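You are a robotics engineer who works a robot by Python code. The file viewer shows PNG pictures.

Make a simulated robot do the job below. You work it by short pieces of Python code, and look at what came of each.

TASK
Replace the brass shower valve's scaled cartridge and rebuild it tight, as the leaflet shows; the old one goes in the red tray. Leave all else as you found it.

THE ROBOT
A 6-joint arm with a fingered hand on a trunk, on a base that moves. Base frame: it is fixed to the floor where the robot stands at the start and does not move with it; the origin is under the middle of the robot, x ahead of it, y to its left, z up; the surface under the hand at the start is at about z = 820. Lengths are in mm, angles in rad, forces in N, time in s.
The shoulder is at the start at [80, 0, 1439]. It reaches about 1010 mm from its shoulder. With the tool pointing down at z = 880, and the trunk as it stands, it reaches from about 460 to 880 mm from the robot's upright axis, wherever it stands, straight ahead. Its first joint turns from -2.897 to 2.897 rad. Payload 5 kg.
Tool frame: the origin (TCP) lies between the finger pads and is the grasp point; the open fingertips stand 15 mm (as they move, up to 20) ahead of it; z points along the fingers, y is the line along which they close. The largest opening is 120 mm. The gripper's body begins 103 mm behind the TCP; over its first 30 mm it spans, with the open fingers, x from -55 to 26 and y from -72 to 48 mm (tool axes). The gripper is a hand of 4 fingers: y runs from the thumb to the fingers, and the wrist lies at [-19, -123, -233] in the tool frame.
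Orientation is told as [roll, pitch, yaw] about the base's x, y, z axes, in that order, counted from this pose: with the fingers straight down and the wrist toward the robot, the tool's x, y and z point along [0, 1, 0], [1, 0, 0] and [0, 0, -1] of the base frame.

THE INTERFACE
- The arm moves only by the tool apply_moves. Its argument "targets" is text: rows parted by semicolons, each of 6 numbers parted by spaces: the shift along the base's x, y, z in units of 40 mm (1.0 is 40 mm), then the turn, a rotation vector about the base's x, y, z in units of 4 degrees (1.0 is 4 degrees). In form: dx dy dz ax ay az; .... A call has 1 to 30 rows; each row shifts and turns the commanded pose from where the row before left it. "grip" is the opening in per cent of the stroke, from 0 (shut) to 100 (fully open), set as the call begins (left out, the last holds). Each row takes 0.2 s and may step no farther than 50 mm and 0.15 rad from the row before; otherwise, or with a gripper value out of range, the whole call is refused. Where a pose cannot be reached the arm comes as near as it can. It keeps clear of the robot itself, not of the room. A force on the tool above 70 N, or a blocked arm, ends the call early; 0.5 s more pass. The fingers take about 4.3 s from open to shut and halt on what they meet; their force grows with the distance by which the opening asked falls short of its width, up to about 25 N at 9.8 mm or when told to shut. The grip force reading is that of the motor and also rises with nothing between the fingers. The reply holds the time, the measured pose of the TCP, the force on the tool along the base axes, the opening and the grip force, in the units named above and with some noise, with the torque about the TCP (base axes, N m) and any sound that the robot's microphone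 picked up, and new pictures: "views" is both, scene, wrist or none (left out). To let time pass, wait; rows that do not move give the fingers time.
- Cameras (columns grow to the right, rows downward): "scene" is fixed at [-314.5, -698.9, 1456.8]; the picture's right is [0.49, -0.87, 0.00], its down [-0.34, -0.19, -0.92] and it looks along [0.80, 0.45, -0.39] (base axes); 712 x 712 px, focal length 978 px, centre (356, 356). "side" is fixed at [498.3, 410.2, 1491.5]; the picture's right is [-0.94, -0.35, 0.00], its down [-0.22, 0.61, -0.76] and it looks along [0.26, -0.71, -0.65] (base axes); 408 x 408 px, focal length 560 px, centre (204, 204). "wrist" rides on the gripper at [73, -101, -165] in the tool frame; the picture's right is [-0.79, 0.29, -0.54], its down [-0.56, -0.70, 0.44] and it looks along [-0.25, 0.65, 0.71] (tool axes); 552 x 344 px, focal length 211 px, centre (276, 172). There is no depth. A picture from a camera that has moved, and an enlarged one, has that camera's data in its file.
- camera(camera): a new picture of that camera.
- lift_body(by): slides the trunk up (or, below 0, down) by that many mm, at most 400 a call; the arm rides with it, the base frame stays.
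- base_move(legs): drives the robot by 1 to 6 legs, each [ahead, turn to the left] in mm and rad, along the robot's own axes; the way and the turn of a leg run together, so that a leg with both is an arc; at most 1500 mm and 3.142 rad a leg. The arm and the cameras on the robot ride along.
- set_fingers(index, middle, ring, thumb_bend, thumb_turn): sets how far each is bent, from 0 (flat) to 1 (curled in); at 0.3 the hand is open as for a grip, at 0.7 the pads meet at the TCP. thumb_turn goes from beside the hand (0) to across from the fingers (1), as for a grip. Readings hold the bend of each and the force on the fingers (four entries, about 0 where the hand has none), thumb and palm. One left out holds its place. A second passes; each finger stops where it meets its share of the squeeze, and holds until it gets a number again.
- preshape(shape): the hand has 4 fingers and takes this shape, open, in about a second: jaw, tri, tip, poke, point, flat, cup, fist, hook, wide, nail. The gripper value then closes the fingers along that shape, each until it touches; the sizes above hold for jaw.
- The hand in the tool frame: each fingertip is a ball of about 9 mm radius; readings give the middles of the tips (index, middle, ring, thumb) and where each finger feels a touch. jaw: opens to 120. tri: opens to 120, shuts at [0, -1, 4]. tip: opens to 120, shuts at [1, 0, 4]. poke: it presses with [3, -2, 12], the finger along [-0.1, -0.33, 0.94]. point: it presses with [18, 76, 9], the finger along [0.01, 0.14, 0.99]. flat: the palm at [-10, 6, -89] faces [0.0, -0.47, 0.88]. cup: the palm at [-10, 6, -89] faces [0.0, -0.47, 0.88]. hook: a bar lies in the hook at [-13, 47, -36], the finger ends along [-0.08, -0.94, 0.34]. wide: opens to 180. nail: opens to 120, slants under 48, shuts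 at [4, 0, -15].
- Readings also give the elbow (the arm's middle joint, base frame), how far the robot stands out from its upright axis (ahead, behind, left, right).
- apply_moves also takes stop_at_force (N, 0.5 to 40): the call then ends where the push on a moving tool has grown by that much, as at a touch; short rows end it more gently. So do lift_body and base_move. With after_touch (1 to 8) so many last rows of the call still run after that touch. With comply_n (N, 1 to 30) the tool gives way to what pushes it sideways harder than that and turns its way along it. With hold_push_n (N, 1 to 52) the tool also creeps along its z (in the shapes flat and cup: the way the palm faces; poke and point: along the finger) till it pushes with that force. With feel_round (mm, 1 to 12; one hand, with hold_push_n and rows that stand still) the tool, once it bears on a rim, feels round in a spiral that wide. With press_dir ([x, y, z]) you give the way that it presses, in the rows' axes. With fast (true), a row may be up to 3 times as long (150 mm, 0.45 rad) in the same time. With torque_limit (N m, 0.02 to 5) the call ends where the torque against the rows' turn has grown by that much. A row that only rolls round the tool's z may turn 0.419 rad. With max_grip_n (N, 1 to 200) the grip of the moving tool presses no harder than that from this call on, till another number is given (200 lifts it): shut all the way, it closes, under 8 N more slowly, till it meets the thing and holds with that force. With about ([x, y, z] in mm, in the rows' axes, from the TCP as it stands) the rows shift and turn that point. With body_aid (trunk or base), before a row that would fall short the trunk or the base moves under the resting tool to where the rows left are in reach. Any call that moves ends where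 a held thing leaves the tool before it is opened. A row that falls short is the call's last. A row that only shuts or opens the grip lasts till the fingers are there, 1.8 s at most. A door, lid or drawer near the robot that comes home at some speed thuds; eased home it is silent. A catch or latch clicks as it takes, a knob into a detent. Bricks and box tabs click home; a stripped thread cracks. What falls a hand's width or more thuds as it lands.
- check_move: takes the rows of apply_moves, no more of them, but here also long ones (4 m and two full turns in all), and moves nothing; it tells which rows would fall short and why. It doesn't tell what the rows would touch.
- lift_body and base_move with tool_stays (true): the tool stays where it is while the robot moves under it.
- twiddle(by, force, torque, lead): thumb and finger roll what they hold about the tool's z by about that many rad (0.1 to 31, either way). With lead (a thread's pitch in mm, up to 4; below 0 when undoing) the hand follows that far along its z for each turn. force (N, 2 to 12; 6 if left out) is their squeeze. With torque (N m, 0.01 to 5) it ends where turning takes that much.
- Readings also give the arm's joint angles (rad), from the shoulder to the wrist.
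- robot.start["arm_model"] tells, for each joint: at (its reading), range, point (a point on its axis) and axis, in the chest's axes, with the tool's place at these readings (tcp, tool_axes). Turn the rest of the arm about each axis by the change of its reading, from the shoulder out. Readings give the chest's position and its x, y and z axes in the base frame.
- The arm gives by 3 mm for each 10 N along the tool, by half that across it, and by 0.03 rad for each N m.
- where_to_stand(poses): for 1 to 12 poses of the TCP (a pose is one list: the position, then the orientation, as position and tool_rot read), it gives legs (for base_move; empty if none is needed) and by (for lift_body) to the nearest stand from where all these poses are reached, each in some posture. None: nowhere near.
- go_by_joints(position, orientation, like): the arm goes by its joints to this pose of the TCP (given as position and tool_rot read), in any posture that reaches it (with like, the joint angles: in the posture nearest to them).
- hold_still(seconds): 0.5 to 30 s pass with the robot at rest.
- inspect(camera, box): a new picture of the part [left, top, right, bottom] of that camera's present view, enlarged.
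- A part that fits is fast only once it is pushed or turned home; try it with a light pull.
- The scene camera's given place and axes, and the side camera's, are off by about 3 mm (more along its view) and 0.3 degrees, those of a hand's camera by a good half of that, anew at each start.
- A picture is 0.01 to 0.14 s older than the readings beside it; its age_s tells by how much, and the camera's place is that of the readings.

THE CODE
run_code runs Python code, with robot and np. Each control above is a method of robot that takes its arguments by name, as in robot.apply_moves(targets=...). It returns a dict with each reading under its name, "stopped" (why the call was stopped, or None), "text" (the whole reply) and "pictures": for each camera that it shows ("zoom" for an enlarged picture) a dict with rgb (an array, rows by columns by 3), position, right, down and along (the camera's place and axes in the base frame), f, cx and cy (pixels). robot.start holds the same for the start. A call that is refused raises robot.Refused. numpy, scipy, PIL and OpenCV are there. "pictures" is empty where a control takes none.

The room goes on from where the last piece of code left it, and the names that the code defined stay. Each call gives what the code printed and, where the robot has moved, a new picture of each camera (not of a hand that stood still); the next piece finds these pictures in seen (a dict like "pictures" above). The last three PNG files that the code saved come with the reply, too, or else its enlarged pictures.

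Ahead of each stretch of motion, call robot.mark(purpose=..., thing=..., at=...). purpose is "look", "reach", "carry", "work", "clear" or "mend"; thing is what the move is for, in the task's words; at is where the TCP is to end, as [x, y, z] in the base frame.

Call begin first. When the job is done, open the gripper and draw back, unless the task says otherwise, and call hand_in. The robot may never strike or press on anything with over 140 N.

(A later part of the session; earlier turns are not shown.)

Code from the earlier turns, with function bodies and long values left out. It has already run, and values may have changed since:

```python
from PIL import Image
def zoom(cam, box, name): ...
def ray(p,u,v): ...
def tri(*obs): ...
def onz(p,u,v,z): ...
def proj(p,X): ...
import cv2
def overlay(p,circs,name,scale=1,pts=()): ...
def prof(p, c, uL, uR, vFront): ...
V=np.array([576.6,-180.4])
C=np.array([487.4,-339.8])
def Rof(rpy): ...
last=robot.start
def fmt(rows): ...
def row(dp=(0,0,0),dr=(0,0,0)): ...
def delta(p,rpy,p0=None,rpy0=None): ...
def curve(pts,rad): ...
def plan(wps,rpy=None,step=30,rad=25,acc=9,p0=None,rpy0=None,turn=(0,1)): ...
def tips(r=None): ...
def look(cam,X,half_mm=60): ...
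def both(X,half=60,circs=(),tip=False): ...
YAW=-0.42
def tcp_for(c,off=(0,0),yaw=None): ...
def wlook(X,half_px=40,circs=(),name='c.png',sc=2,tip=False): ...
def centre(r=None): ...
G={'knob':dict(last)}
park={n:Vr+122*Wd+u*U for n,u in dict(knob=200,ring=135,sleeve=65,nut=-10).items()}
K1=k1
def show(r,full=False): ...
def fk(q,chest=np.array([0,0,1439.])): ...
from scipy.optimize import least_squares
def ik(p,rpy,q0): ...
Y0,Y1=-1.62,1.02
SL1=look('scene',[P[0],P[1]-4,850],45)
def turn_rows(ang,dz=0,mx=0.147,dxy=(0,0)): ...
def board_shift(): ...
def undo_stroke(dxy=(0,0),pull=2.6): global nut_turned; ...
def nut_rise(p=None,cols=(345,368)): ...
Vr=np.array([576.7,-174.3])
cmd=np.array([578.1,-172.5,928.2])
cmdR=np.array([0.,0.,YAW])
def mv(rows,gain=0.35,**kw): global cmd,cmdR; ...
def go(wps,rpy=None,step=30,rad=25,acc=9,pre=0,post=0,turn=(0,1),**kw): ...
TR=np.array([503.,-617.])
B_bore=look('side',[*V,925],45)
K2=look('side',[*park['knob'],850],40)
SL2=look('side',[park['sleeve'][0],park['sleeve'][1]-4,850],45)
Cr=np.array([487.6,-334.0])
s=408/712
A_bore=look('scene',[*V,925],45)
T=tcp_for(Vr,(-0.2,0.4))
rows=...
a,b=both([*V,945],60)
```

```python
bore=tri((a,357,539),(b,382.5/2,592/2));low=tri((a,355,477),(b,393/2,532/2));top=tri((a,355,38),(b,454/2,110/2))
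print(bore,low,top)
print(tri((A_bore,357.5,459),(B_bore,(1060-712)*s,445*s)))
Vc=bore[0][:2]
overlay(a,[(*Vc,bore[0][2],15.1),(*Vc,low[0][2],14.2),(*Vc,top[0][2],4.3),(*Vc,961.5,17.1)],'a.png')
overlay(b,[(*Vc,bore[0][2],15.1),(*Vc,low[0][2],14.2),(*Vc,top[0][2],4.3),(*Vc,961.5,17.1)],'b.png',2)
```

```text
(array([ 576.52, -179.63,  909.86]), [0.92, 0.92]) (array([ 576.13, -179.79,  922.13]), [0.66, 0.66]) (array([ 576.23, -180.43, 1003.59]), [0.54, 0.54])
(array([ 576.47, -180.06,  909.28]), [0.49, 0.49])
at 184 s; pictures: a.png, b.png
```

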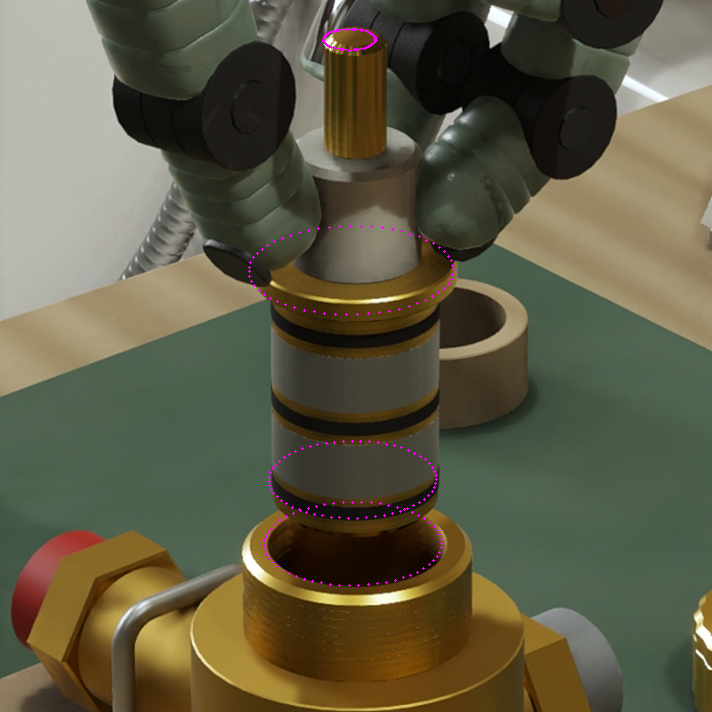

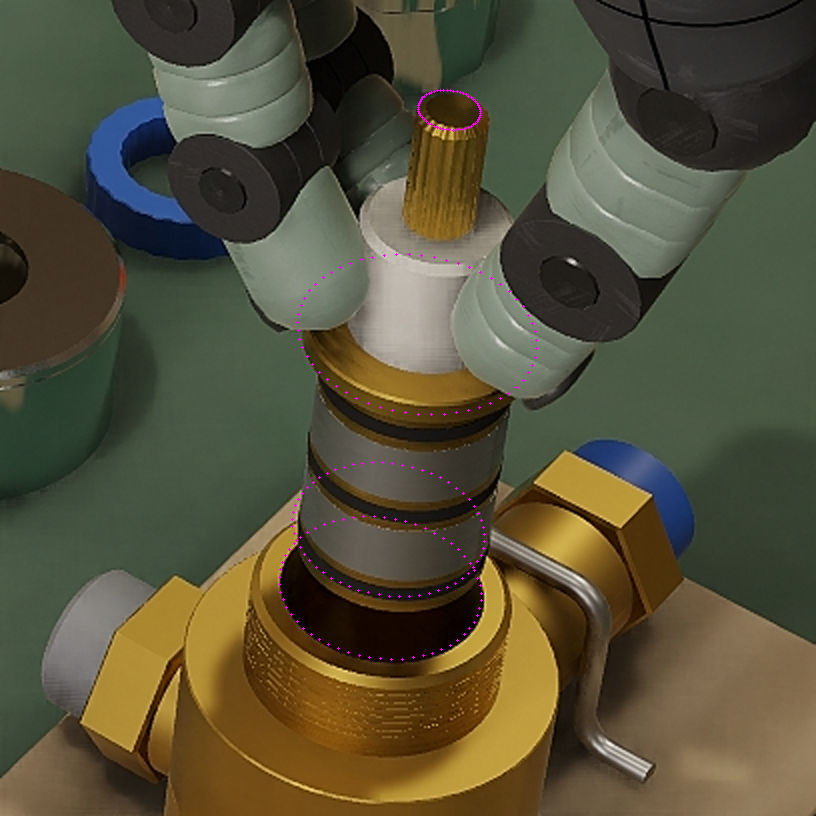

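```python
Vc=np.array([576.5,-180.1])
robot.mark(purpose='work',thing='new cartridge: push it into the valve body',at=[*T,928])
mv([row((0.15,0.0,-3))]+[row((0,0,-3))]*3+[row((0,0,-5))]*6+[row((0,0,-2.5))]*5,stop_at_force=7)
a,b=both([*V,925],45)
```

```text
time_s: 187.2 | position: [575.8, -172.9, 937.0] | tool_rot: [0.002, -0.003, -0.423] | contact_force: [0.5, 0.0, -0.8] | ft_torque: [-0.01, 0.0, -0.05] | width: 12.7 | gripper_force: 22.1 | bend: [0.68, 0.67, 1.0, 0.64, 1.0] | finger forces: [9.4, 12.4, 0.0, 0.0, 19.4, 0.0] | fingertips: [[12.1, 11.2, 3.0], [-11.5, 13.9, 4.4], [-33.7, -5.7, -76.8], [0.0, -17.0, 3.1]] | touch: [[6.6, 7.6, 3.4], [-7.8, 9.2, 3.6], -, [-1.0, -10.1, 3.4]] | joints allow a turn about the tool's z of: [1.396, -1.745] | stopped in row 13: the force on the tool changed by as much as was asked; the commanded pose now lies on the row's line, as far along as the tool got
   chest [-0.3, -0.2, 1437.7] 0.0 [0.0, 0.0]
   cmd [ 576.33 -173.48  937.  ] [0.002, -0.003, -0.423]
at 187 s; pictures: scene, wrist, side, a.png, b.png
```

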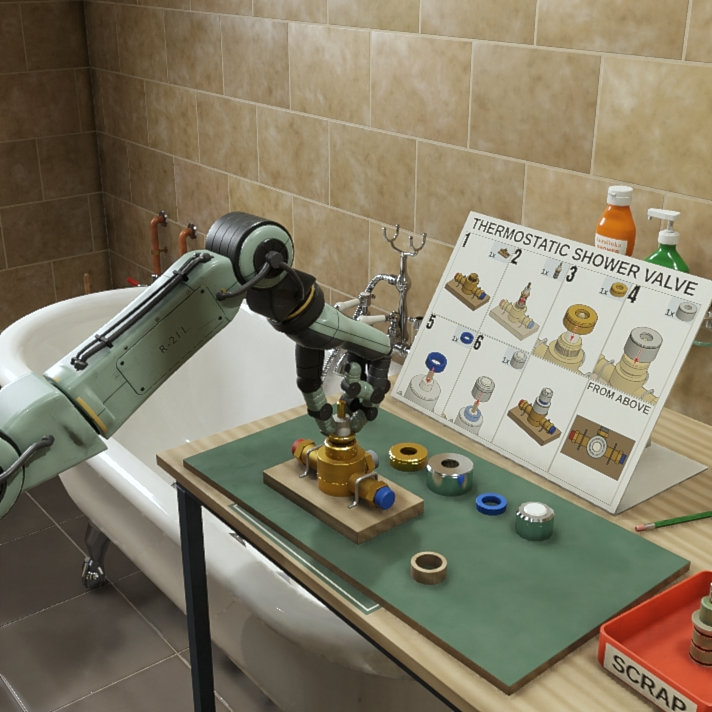

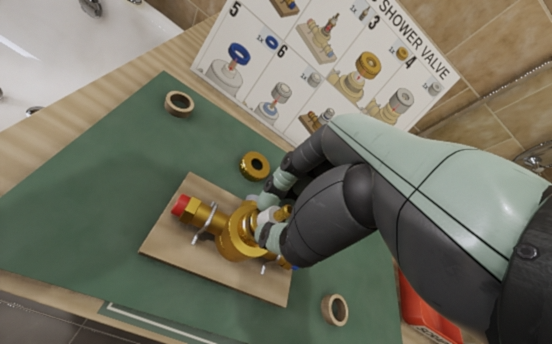

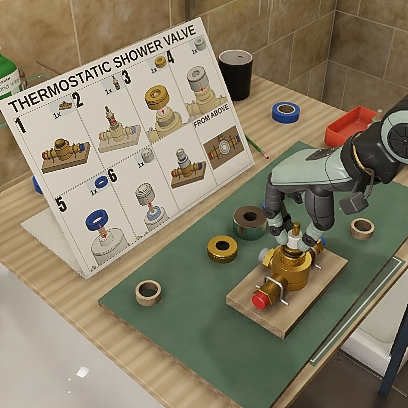

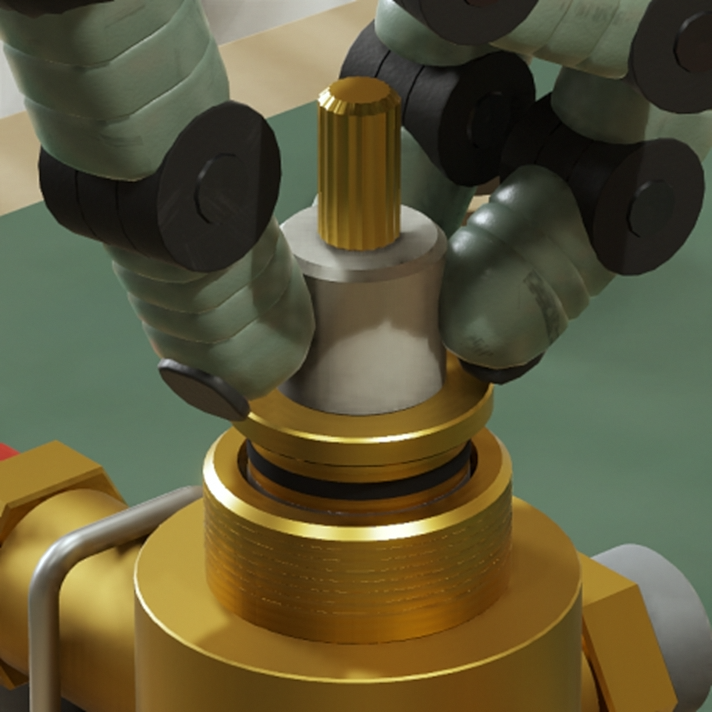

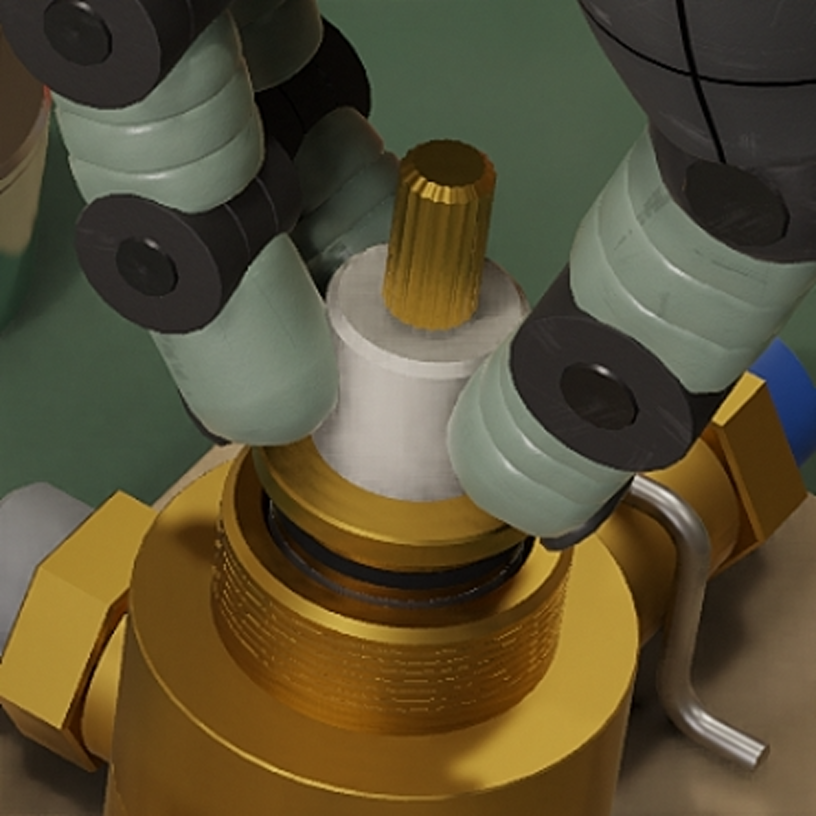

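```python
mv([row((0,0,-2))]*9,stop_at_force=24,max_grip_n=25)
a,b=both([*V,925],45)
```

```text
time_s: 189.3 | position: [576.8, -172.7, 928.7] | tool_rot: [0.001, -0.011, -0.423] | contact_force: [-1.5, 1.9, 16.3] | ft_torque: [-0.02, 0.0, 0.01] | width: 11.8 | gripper_force: 24.9 | bend: [0.69, 0.67, 1.0, 0.64, 1.0] | finger forces: [10.7, 15.2, 0.0, 0.0, 25.6, 0.1] | fingertips: [[12.1, 10.4, 3.8], [-11.5, 13.9, 4.4], [-33.7, -5.7, -76.8], [0.0, -17.0, 3.1]] | touch: [[6.2, 7.9, 5.3], [-8.8, 8.8, 4.3], -, [-0.7, -9.9, 3.5]] | joints allow a turn about the tool's z of: [1.396, -1.745] | heard: snap
   chest [-0.8, 0.6, 1438.7] 0.0 [-0.0015, 0.0006]
   cmd [ 576.5  -173.31  920.68] [0.002, -0.005, -0.423]
at 189 s; pictures: scene, wrist, side, a.png, b.png
```

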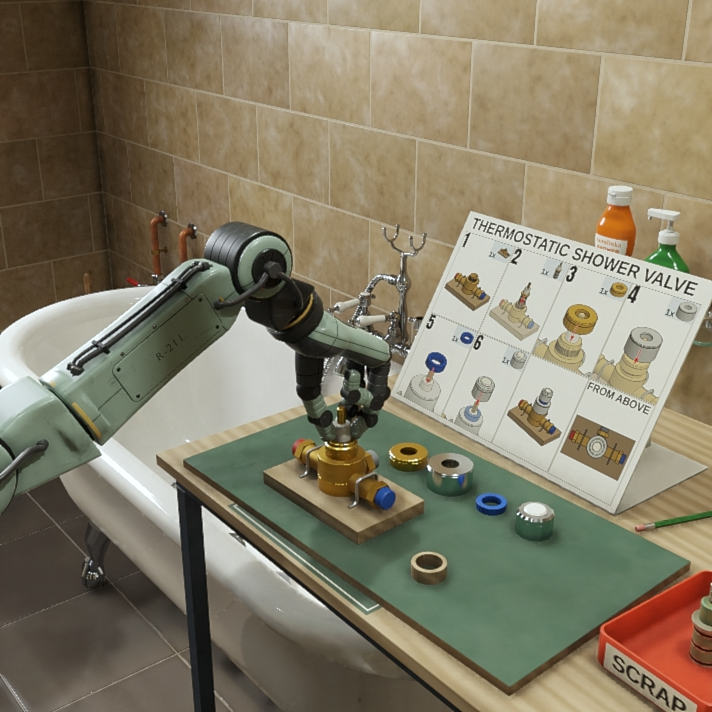

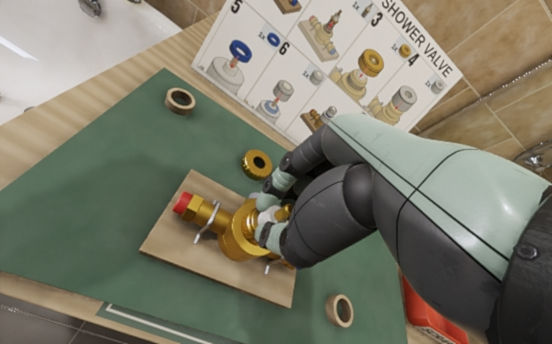

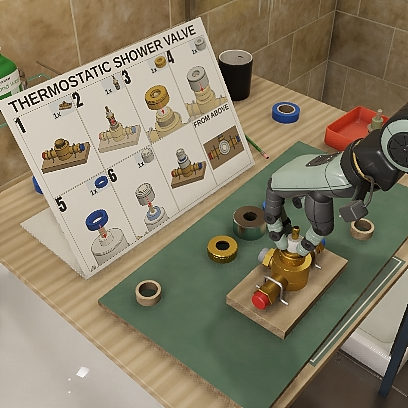

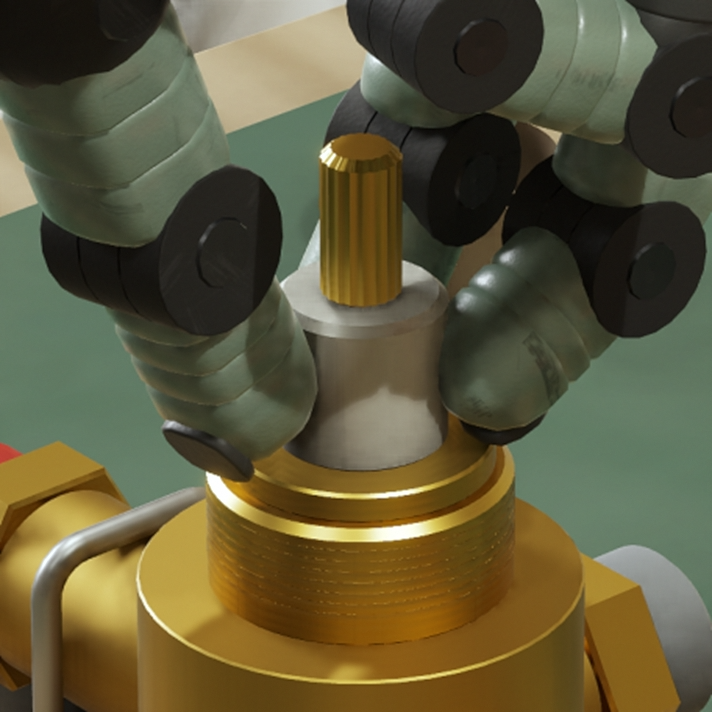

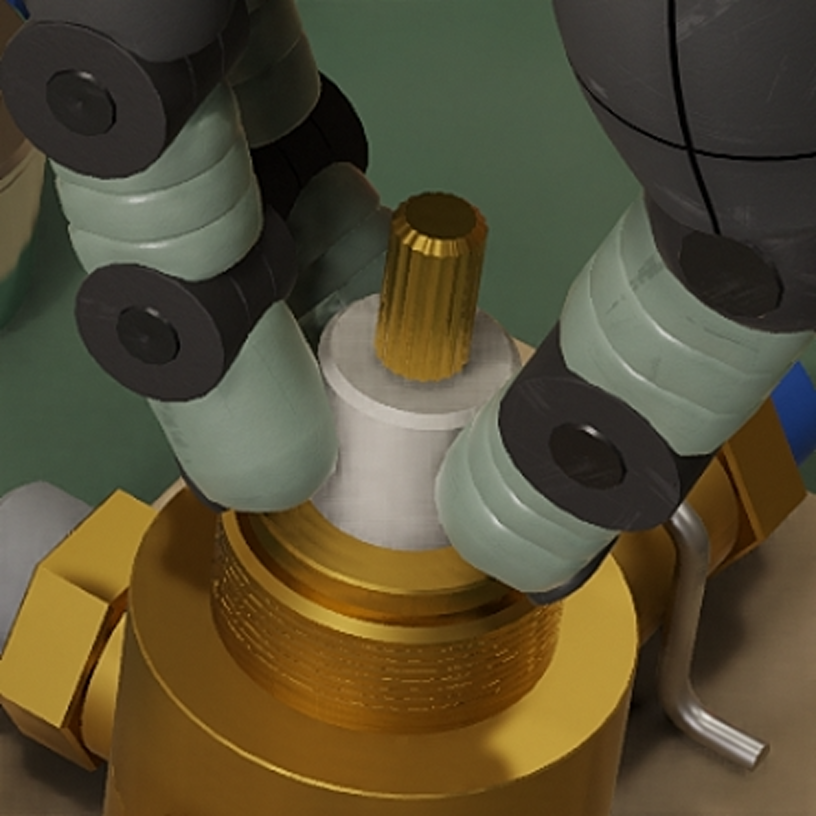

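```python
robot.mark(purpose='work',thing='new cartridge: light check pull',at=[*T,930])
cmd[2]=919.3
mv([row((0,0,4)),row((0,0,4)),row((0,0,2)),row((0,0,1.2)),row(),row()])
a,b=both([*V,925],45)
```

```text
time_s: 190.6 | position: [577.0, -173.0, 929.8] | tool_rot: [0.001, -0.004, -0.423] | contact_force: [-0.6, 0.6, -1.5] | mean force: [0.36, 0.37, -2.13] | ft_torque: [-0.02, -0.07, 0.0] | width: 11.6 | gripper_force: 25.0 | bend: [0.69, 0.67, 1.0, 0.64, 1.0] | finger forces: [8.7, 14.2, 0.0, 0.0, 21.6, 0.1] | fingertips: [[12.1, 10.4, 3.8], [-11.5, 13.9, 4.4], [-33.7, -5.7, -76.8], [0.0, -17.0, 3.1]] | touch: [[5.6, 8.1, 3.4], [-8.9, 9.0, 4.0], -, [-1.2, -10.4, 2.6]] | joints allow a turn about the tool's z of: [1.396, -1.745]
   chest [0.7, 0.2, 1438.6] -0.0001 [0.0002, 0.0]
   cmd [ 576.67 -173.2   930.25] [0.001, -0.005, -0.423]
at 191 s; pictures: scene, wrist, side, a.png, b.png
```

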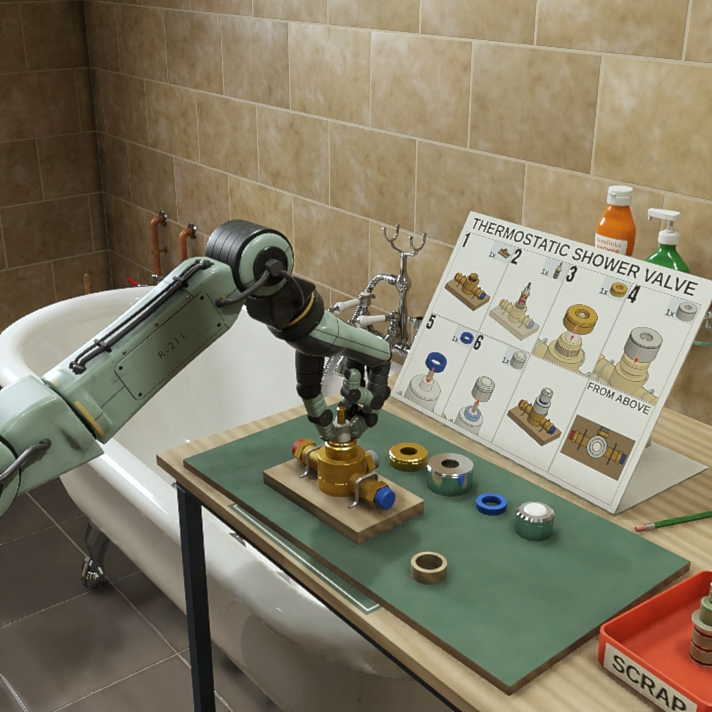

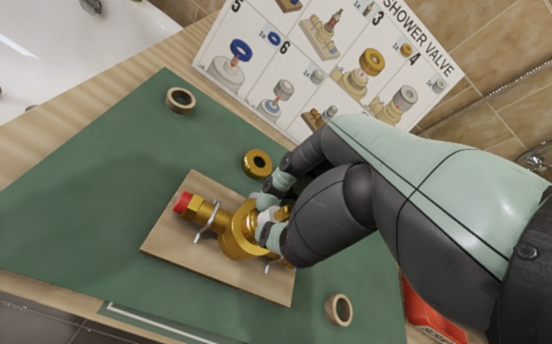

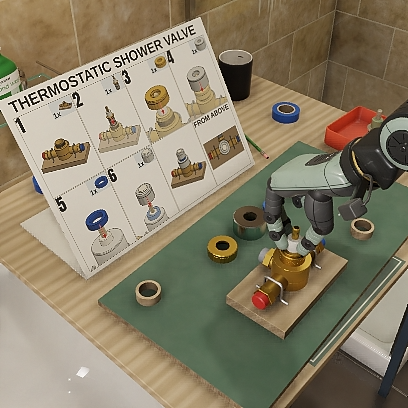

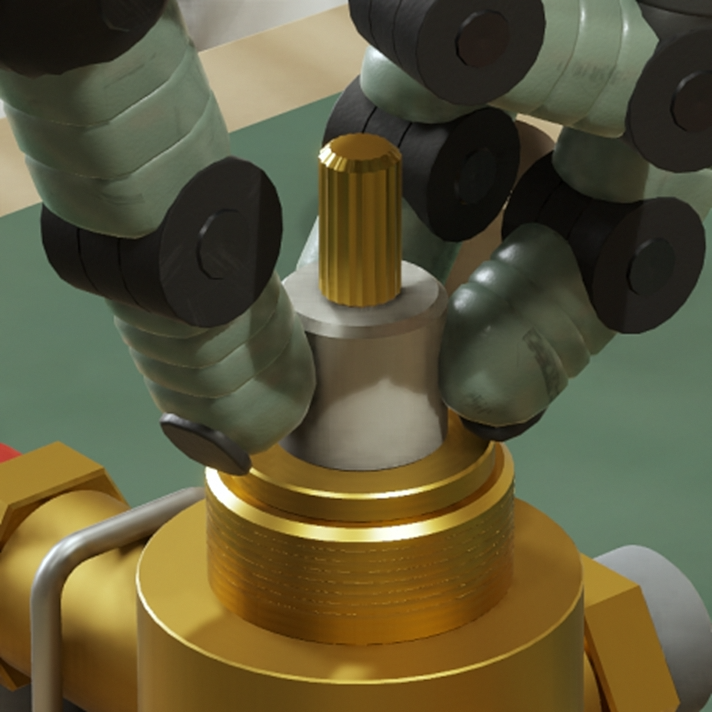

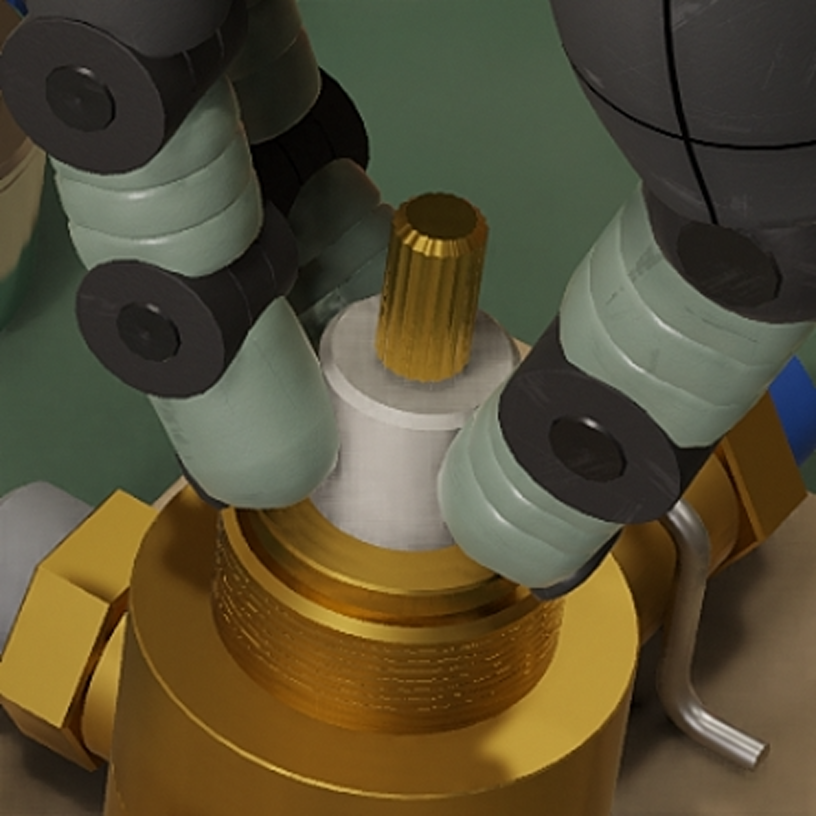

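```python
Vc=np.array([576.6,-180.5]);Vr=np.array([576.8,-174.5])
robot.mark(purpose='clear',thing='new cartridge',at=[*Vr,980])
mv([row()],grip=24)
P=np.array([695.6,-206.7])
robot.mark(purpose='reach',thing='brass retaining nut',at=[*P,847.6])
go([[cmd[0],cmd[1],992],[*P,985],[*P,847.8]],[0,0,YAW],step=36,rad=[20,50],acc=8,grip=50,post=1)
a,b=both([P[0],P[1]-5,848],55)
A_new=look('scene',[*V,925],45);B_new=look('side',[*V,925],45)
Image.fromarray(np.hstack([A_new['rgb'],cv2.resize(B_new['rgb'],(712,712))])).save('c.png')
```

```text
time_s: 192.1 | position: [578.3, -173.8, 929.8] | tool_rot: [0.001, -0.002, -0.423] | contact_force: [-0.2, 0.0, -0.4] | mean force: [0.29, 0.01, -0.69] | ft_torque: [0.01, 0.02, -0.02] | width: 30.1 | gripper_force: 0.0 | bend: [0.6, 0.6, 0.96, 0.6, 1.0] | finger forces: [0.1, 0.0, 0.0, 0.0, 0.0, 0.0] | fingertips: [[11.1, 24.1, 4.9], [-10.1, 23.9, 5.2], [-33.4, -7.8, -66.6], [-0.1, -25.4, 1.9]] | joints allow a turn about the tool's z of: [1.396, -1.745]
   chest [0.4, 0.2, 1438.7] 0.0 [0.0, -0.0001]
   cmd [ 577.24 -173.41  930.1 ] [0.001, -0.004, -0.423]
time_s: 195.0 | position: [694.5, -208.2, 847.6] | tool_rot: [0.0, 0.005, -0.421] | contact_force: [-0.7, -0.8, -0.1] | ft_torque: [0.03, 0.02, -0.01] | width: 57.7 | gripper_force: 0.2 | bend: [0.5, 0.5, 0.95, 0.53, 1.0] | finger forces: [0.0, 0.0, 0.0, 0.0, 0.0, 0.0] | fingertips: [[11.0, 39.4, 5.1], [-11.7, 38.9, 5.5], [-33.4, -8.0, -65.2], [0.1, -40.4, 2.7]] | joints allow a turn about the tool's z of: [1.571, -1.396]
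   chest [0.6, 0.1, 1438.7] 0.0 [0.0002, -0.0001]
   cmd [ 695.38 -207.    847.76] [0.0, 0.002, -0.42]
at 195 s; pictures: scene, wrist, side, a.png, b.png, c.png
```

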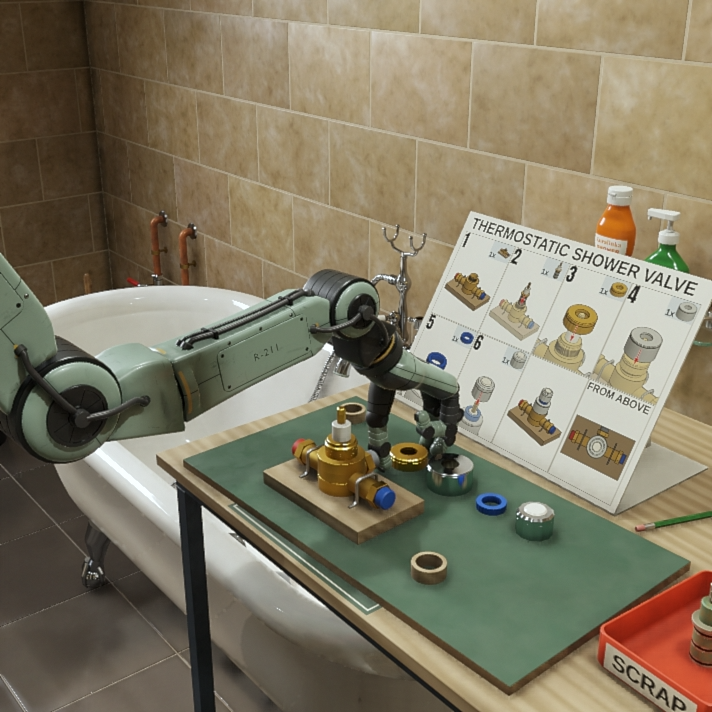

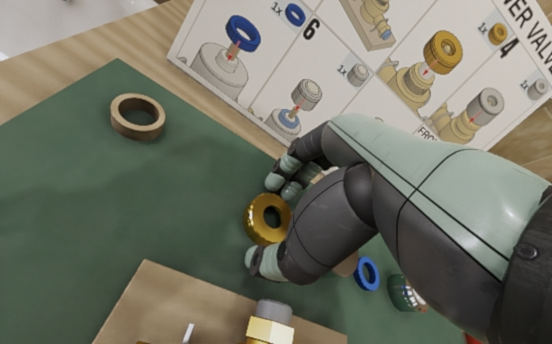

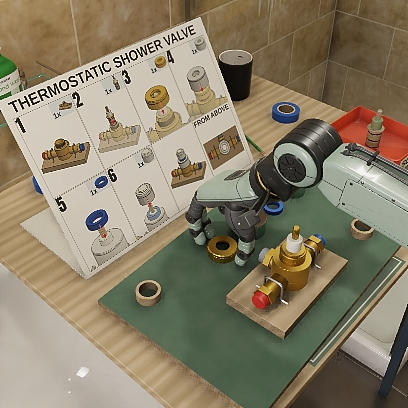

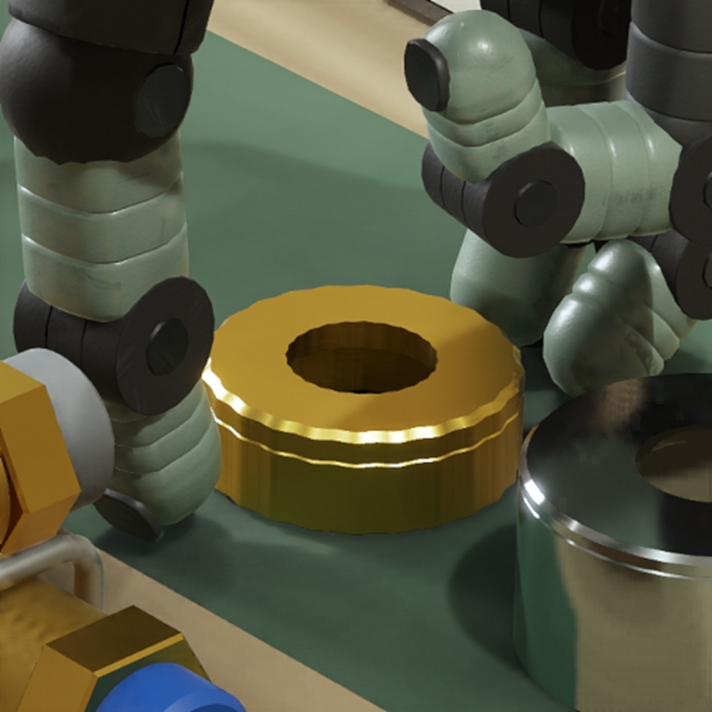

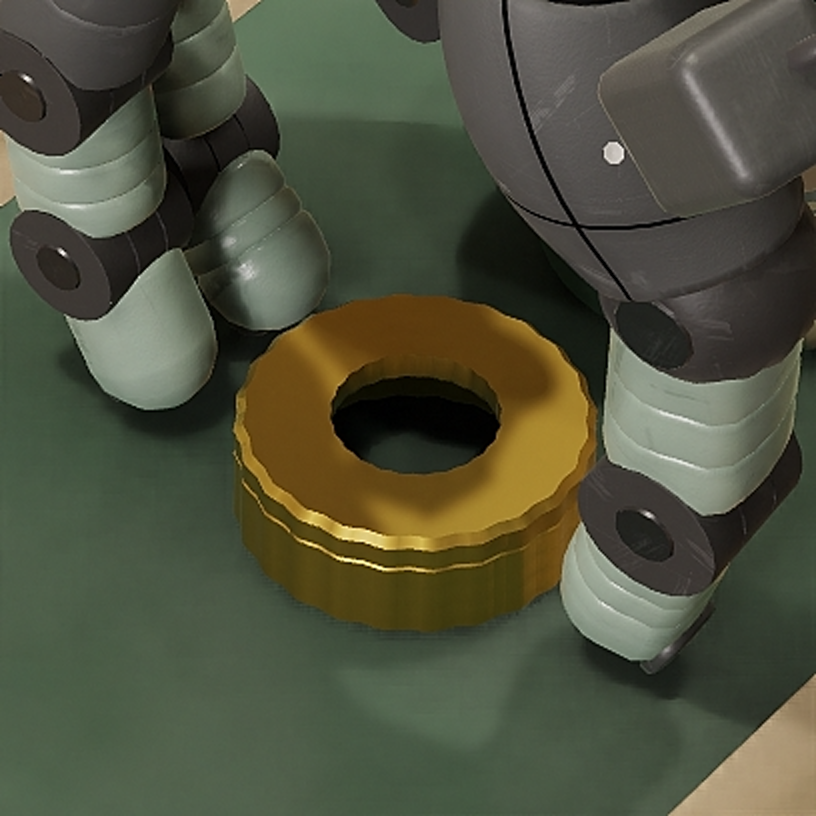

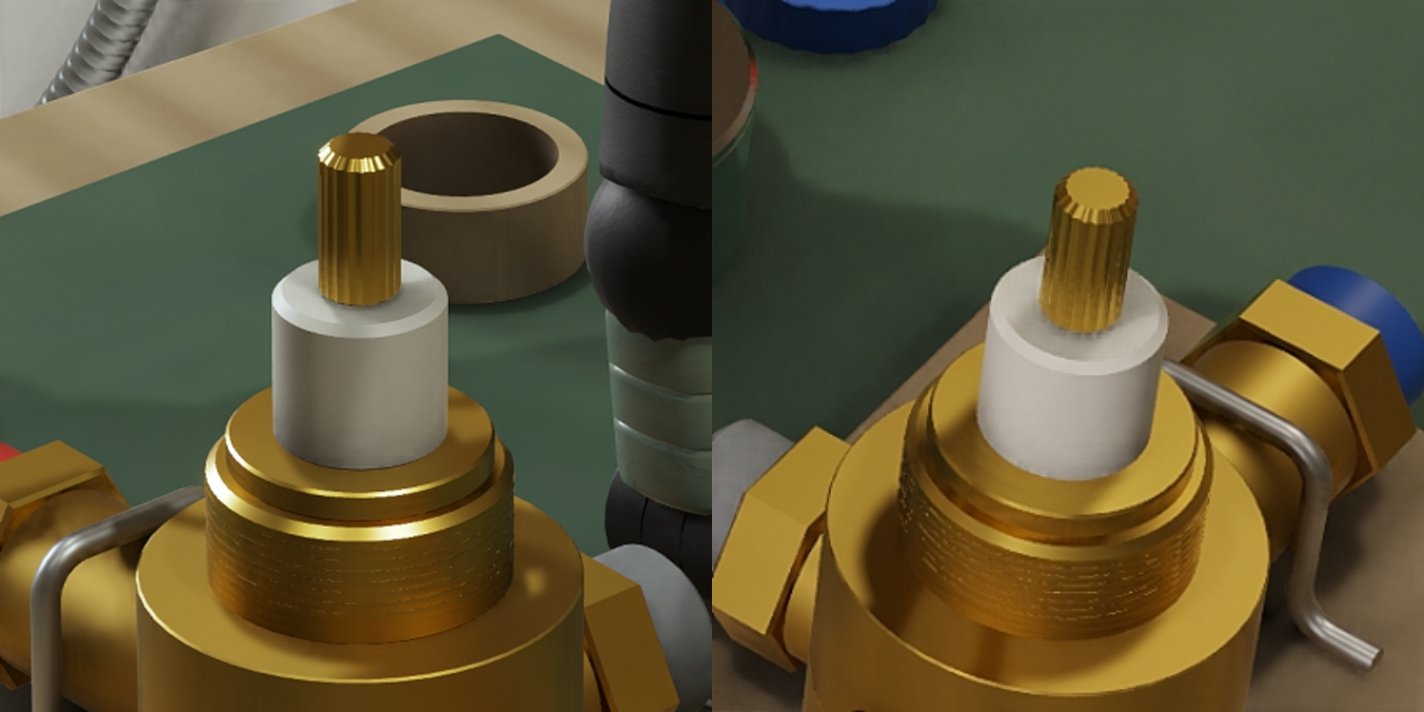

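```python
mv([row((0.5,0.8,0)),row(),row(),row(),row(),row()],grip=0,max_grip_n=14)
print(centre());G['nut2']=dict(last)
if last['gripper_force']>6 and sum(t is not None for t in last['touch'])==3:
    T=tcp_for(Vr,(0,0),Y1)
    robot.mark(purpose='carry',thing='brass retaining nut, onto the valve',at=[*T,924])
    go([[cmd[0],cmd[1],990],[*T,992],[*T,945]],[0,0,Y1],step=28,rad=[55,16],acc=6,turn=(0.12,0.84),post=1)
    print(centre())
a,b=both([*V,935],45)
w=wlook([*Vr,940],40)
```

```text
time_s: 197.4 | position: [695.5, -206.6, 848.2] | tool_rot: [0.0, 0.003, -0.421] | contact_force: [0.0, -1.1, -0.1] | mean force: [0.37, -0.19, -0.11] | ft_torque: [-0.03, -0.02, 0.0] | width: 40.3 | gripper_force: 14.0 | bend: [0.57, 0.57, 1.0, 0.55, 1.0] | finger forces: [6.1, 7.4, 0.0, 0.0, 12.5, 0.0] | fingertips: [[10.7, 27.4, 5.5], [-10.7, 28.9, 4.8], [-33.1, -5.8, -77.2], [0.4, -31.6, 2.5]] | touch: [[9.3, 22.0, 3.5], [-8.7, 22.2, 4.8], -, [-0.5, -25.0, 2.9]] | joints allow a turn about the tool's z of: [1.571, -1.396]
   chest [0.5, 0.2, 1438.7] 0.0 [0.0001, -0.0001]
   cmd [ 695.75 -206.34  847.91] [0.0, 0.002, -0.421]
(array([ 0.05, -0.59,  3.73]), np.float64(24.413615320730983), array([ 694.97, -206.31,  844.47]))
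time_s: 201.5 | position: [576.2, -175.1, 945.6] | tool_rot: [0.001, 0.0, 1.021] | contact_force: [0.5, 0.2, -1.1] | ft_torque: [0.01, 0.0, 0.04] | width: 40.2 | gripper_force: 14.4 | bend: [0.58, 0.57, 1.0, 0.55, 1.0] | finger forces: [6.0, 7.2, 0.0, 0.0, 12.5, 0.0] | fingertips: [[12.0, 27.9, 4.5], [-10.7, 28.9, 4.8], [-33.1, -5.8, -77.2], [0.4, -31.6, 2.5]] | touch: [[9.5, 21.9, 5.2], [-9.6, 21.6, 4.9], -, [0.3, -25.3, 3.4]] | joints allow a turn about the tool's z of: [2.793, -0.175]
   chest [0.7, 0.0, 1438.7] 0.0 [0.0002, -0.0002]
   cmd [ 576.68 -174.62  945.12] [0.0, 0.0, 1.02]
(array([ 0.3, -0.8,  4.5]), np.float64(24.49578122313124), array([ 575.52, -175.62,  941.1 ]))
at 202 s; pictures: scene, wrist, side, a.png, b.png, c.png
```

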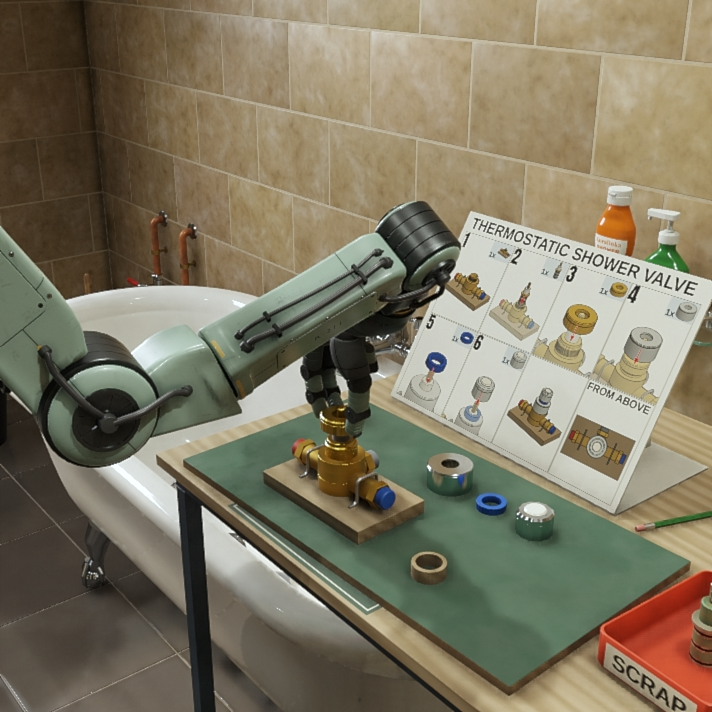

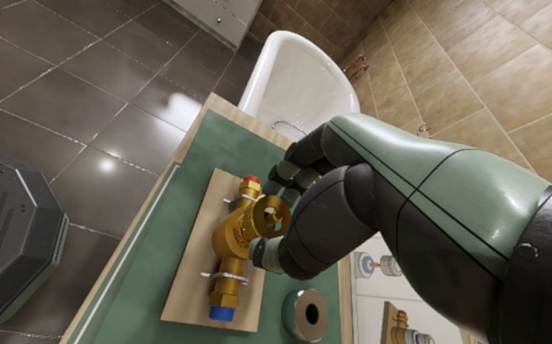

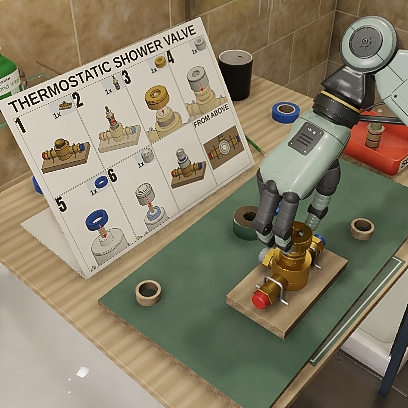

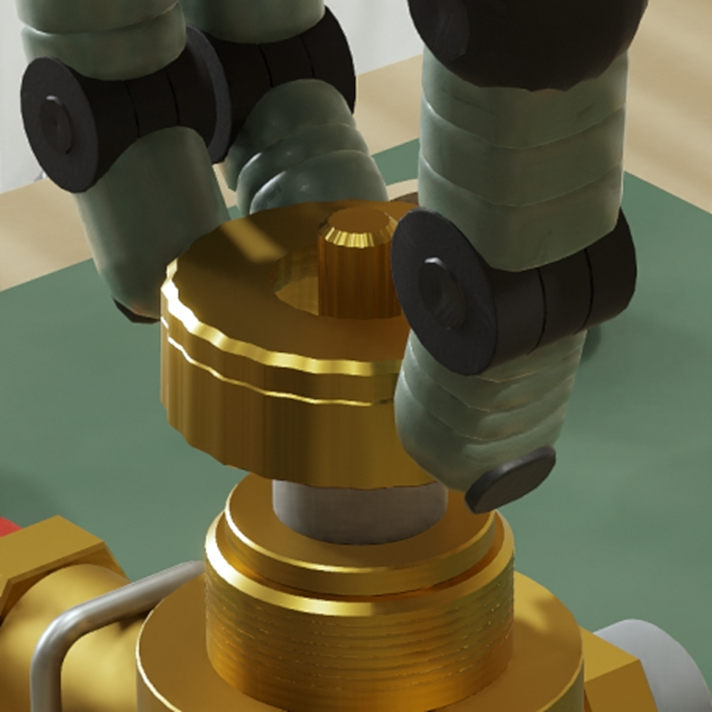

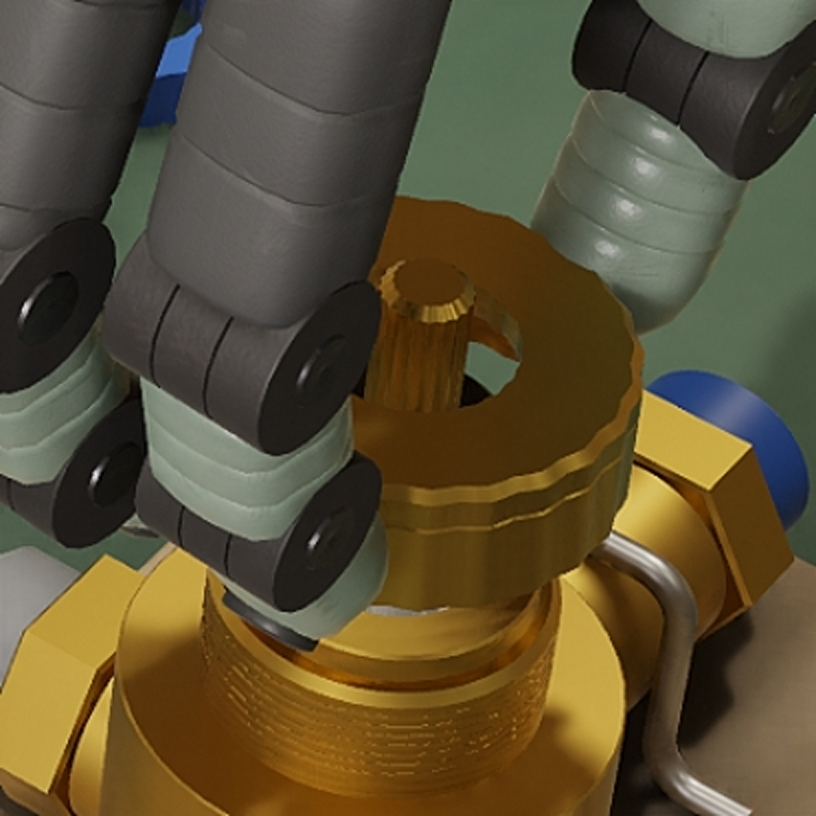

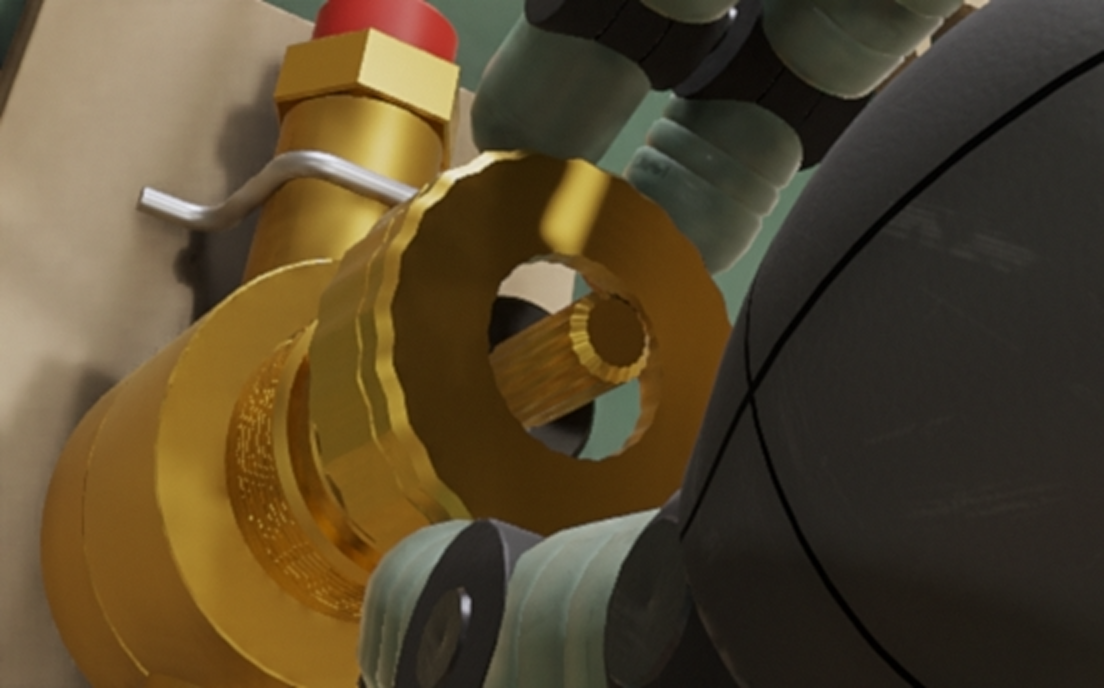

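```python
def fitcirc(obs,r,x0,tilt=False):
    # obs: list of (picture, scale, [(u,v)...], radius, dz): points on coaxial circles
    def f(x):
        n=np.array([x[3],x[4],1.]) if tilt else np.array([0,0,1.]);n=n/np.linalg.norm(n);e=[]
        for p,sc,uvs,rr,dz in obs:
            c=x[:3]+n*dz
            for u,v in uvs:
                o,dd=ray(p,u/sc,v/sc);X=o+dd*((c-o)@n)/(dd@n);e.append(np.linalg.norm(X-c)-rr)
        return e
    s_=least_squares(f,np.r_[x0,0,0] if tilt else np.array(x0,float));return np.round(s_.x,3).tolist(),round(float(np.std(s_.fun)),2)
print('stem',tri((a,360,221),(b,428/2,281/2)))
obs=[(a,1,[(274,276),(290,300),(320,315),(360,319),(390,317),(300,247)],11.6,0),(b,2,[(521,345),(508,380),(470,404),(420,412),(370,403),(500,295)],11.6,0),
     (a,1,[(200,236),(250,212),(310,201),(360,199),(170,280),(210,330),(280,355),(360,363)],23.9,0),(b,2,[(410,197),(500,215),(590,272),(635,370),(590,442),(510,480),(420,489)],23.9,0)]
print(fitcirc(obs,0,[*Vc,945]),fitcirc(obs,0,[*Vc,945],True))
cs=[(*Vc,945.2,11.6),(*Vc,945.2,23.9),(*Vc,928,24.8)]
overlay(a,cs,'a.png');overlay(b,cs,'b.png',2)
```

```text
stem (array([ 576.64, -180.6 ,  953.43]), [0.53, 0.53])
([577.848, -179.942, 945.084], 0.68) ([577.612, -179.801, 945.03, 0.029, -0.013], 0.57)
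at 202 s; pictures: a.png, b.png
```

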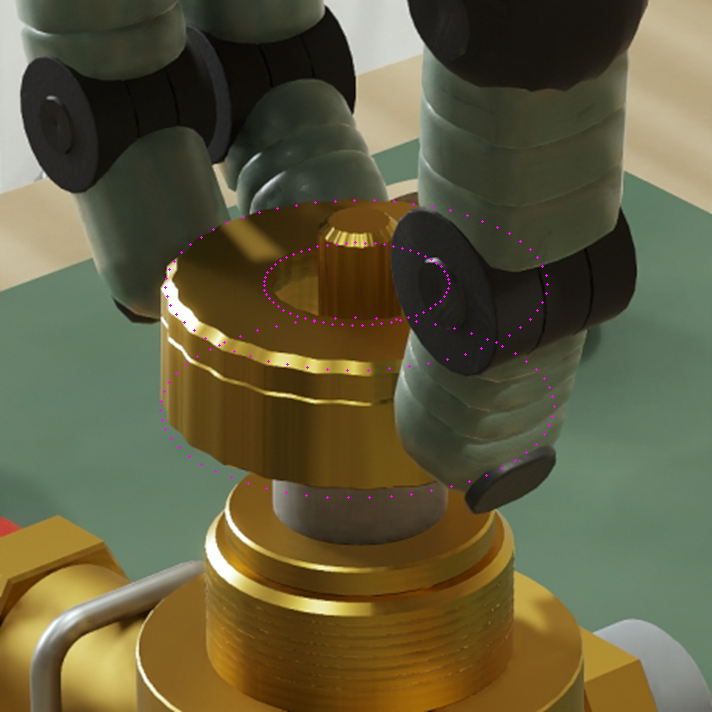

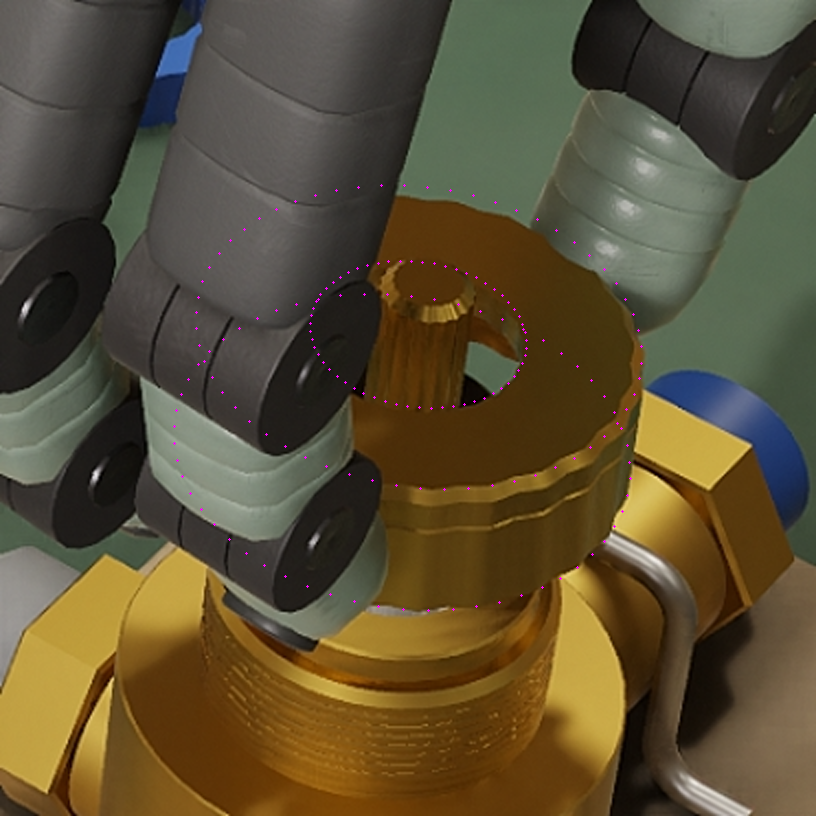

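```python
Xs=tri((a,360,221),(b,214,140.5))[0]
OFF={'s':(np.array([360,221])-proj(a,Xs))/a['f'],'d':(np.array([214,140.5])-proj(b,Xs))/b['f']}
def adj(p):
    o=OFF['s' if p['position'][0]<0 else 'd'];q=dict(p);q['cx']=p['cx']+o[0]*p['f'];q['cy']=p['cy']+o[1]*p['f'];return q
for rh,ro in ((11.3,23.5),(11.2,23.3),(11.5,23.7)):
    o2=[(adj(p),sc,uv,rh if rr<15 else ro,dz) for p,sc,uv,rr,dz in obs]
    print(fitcirc(o2,0,[*Vc,945]),fitcirc(o2,0,[*Vc,945],True))
```

```text
([577.219, -180.24, 945.062], 0.39) ([577.083, -180.217, 945.015, 0.015, -0.013], 0.32)
([577.009, -180.168, 945.13], 0.37) ([576.921, -180.167, 945.097, 0.009, -0.01], 0.33)
([577.49, -180.337, 944.988], 0.42) ([577.305, -180.289, 944.929, 0.021, -0.015], 0.31)
at 202 s; pictures: none, as the robot has not moved
```

```python
mv([row((-0.2,-0.2,-2.5),(-0.006,-0.006,0))]+[row((0,0,-2.5))]*10,stop_at_force=4)
print(nut_rise())
a,b=both([*V,925],45)
```

```text
time_s: 204.3 | position: [576.7, -174.6, 924.2] | tool_rot: [-0.009, 0.005, 1.022] | contact_force: [0.3, 0.6, 1.0] | ft_torque: [0.0, 0.0, -0.04] | width: 41.1 | gripper_force: 14.0 | bend: [0.58, 0.58, 1.0, 0.55, 1.0] | finger forces: [6.0, 8.0, 0.1, 0.1, 13.4, 0.1] | fingertips: [[11.4, 27.2, 3.5], [-12.9, 28.0, 3.8], [-33.1, -4.7, -78.7], [0.4, -31.6, 2.5]] | touch: [[8.8, 20.8, 3.6], [-10.1, 22.2, 5.0], -, [0.4, -24.5, 3.6]] | joints allow a turn about the tool's z of: [2.967, -0.349] | stopped in row 11: the force on the tool changed by as much as was asked; the commanded pose now lies on the row's line, as far along as the tool got
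   chest [-0.4, 0.3, 1438.7] 0.0 [-0.0002, 0.0]
   cmd [ 576.69 -174.61  924.2 ] [-0.009, 0.005, 1.022]
4.388489208633094
at 204 s; pictures: scene, wrist, side, a.png, b.png
```

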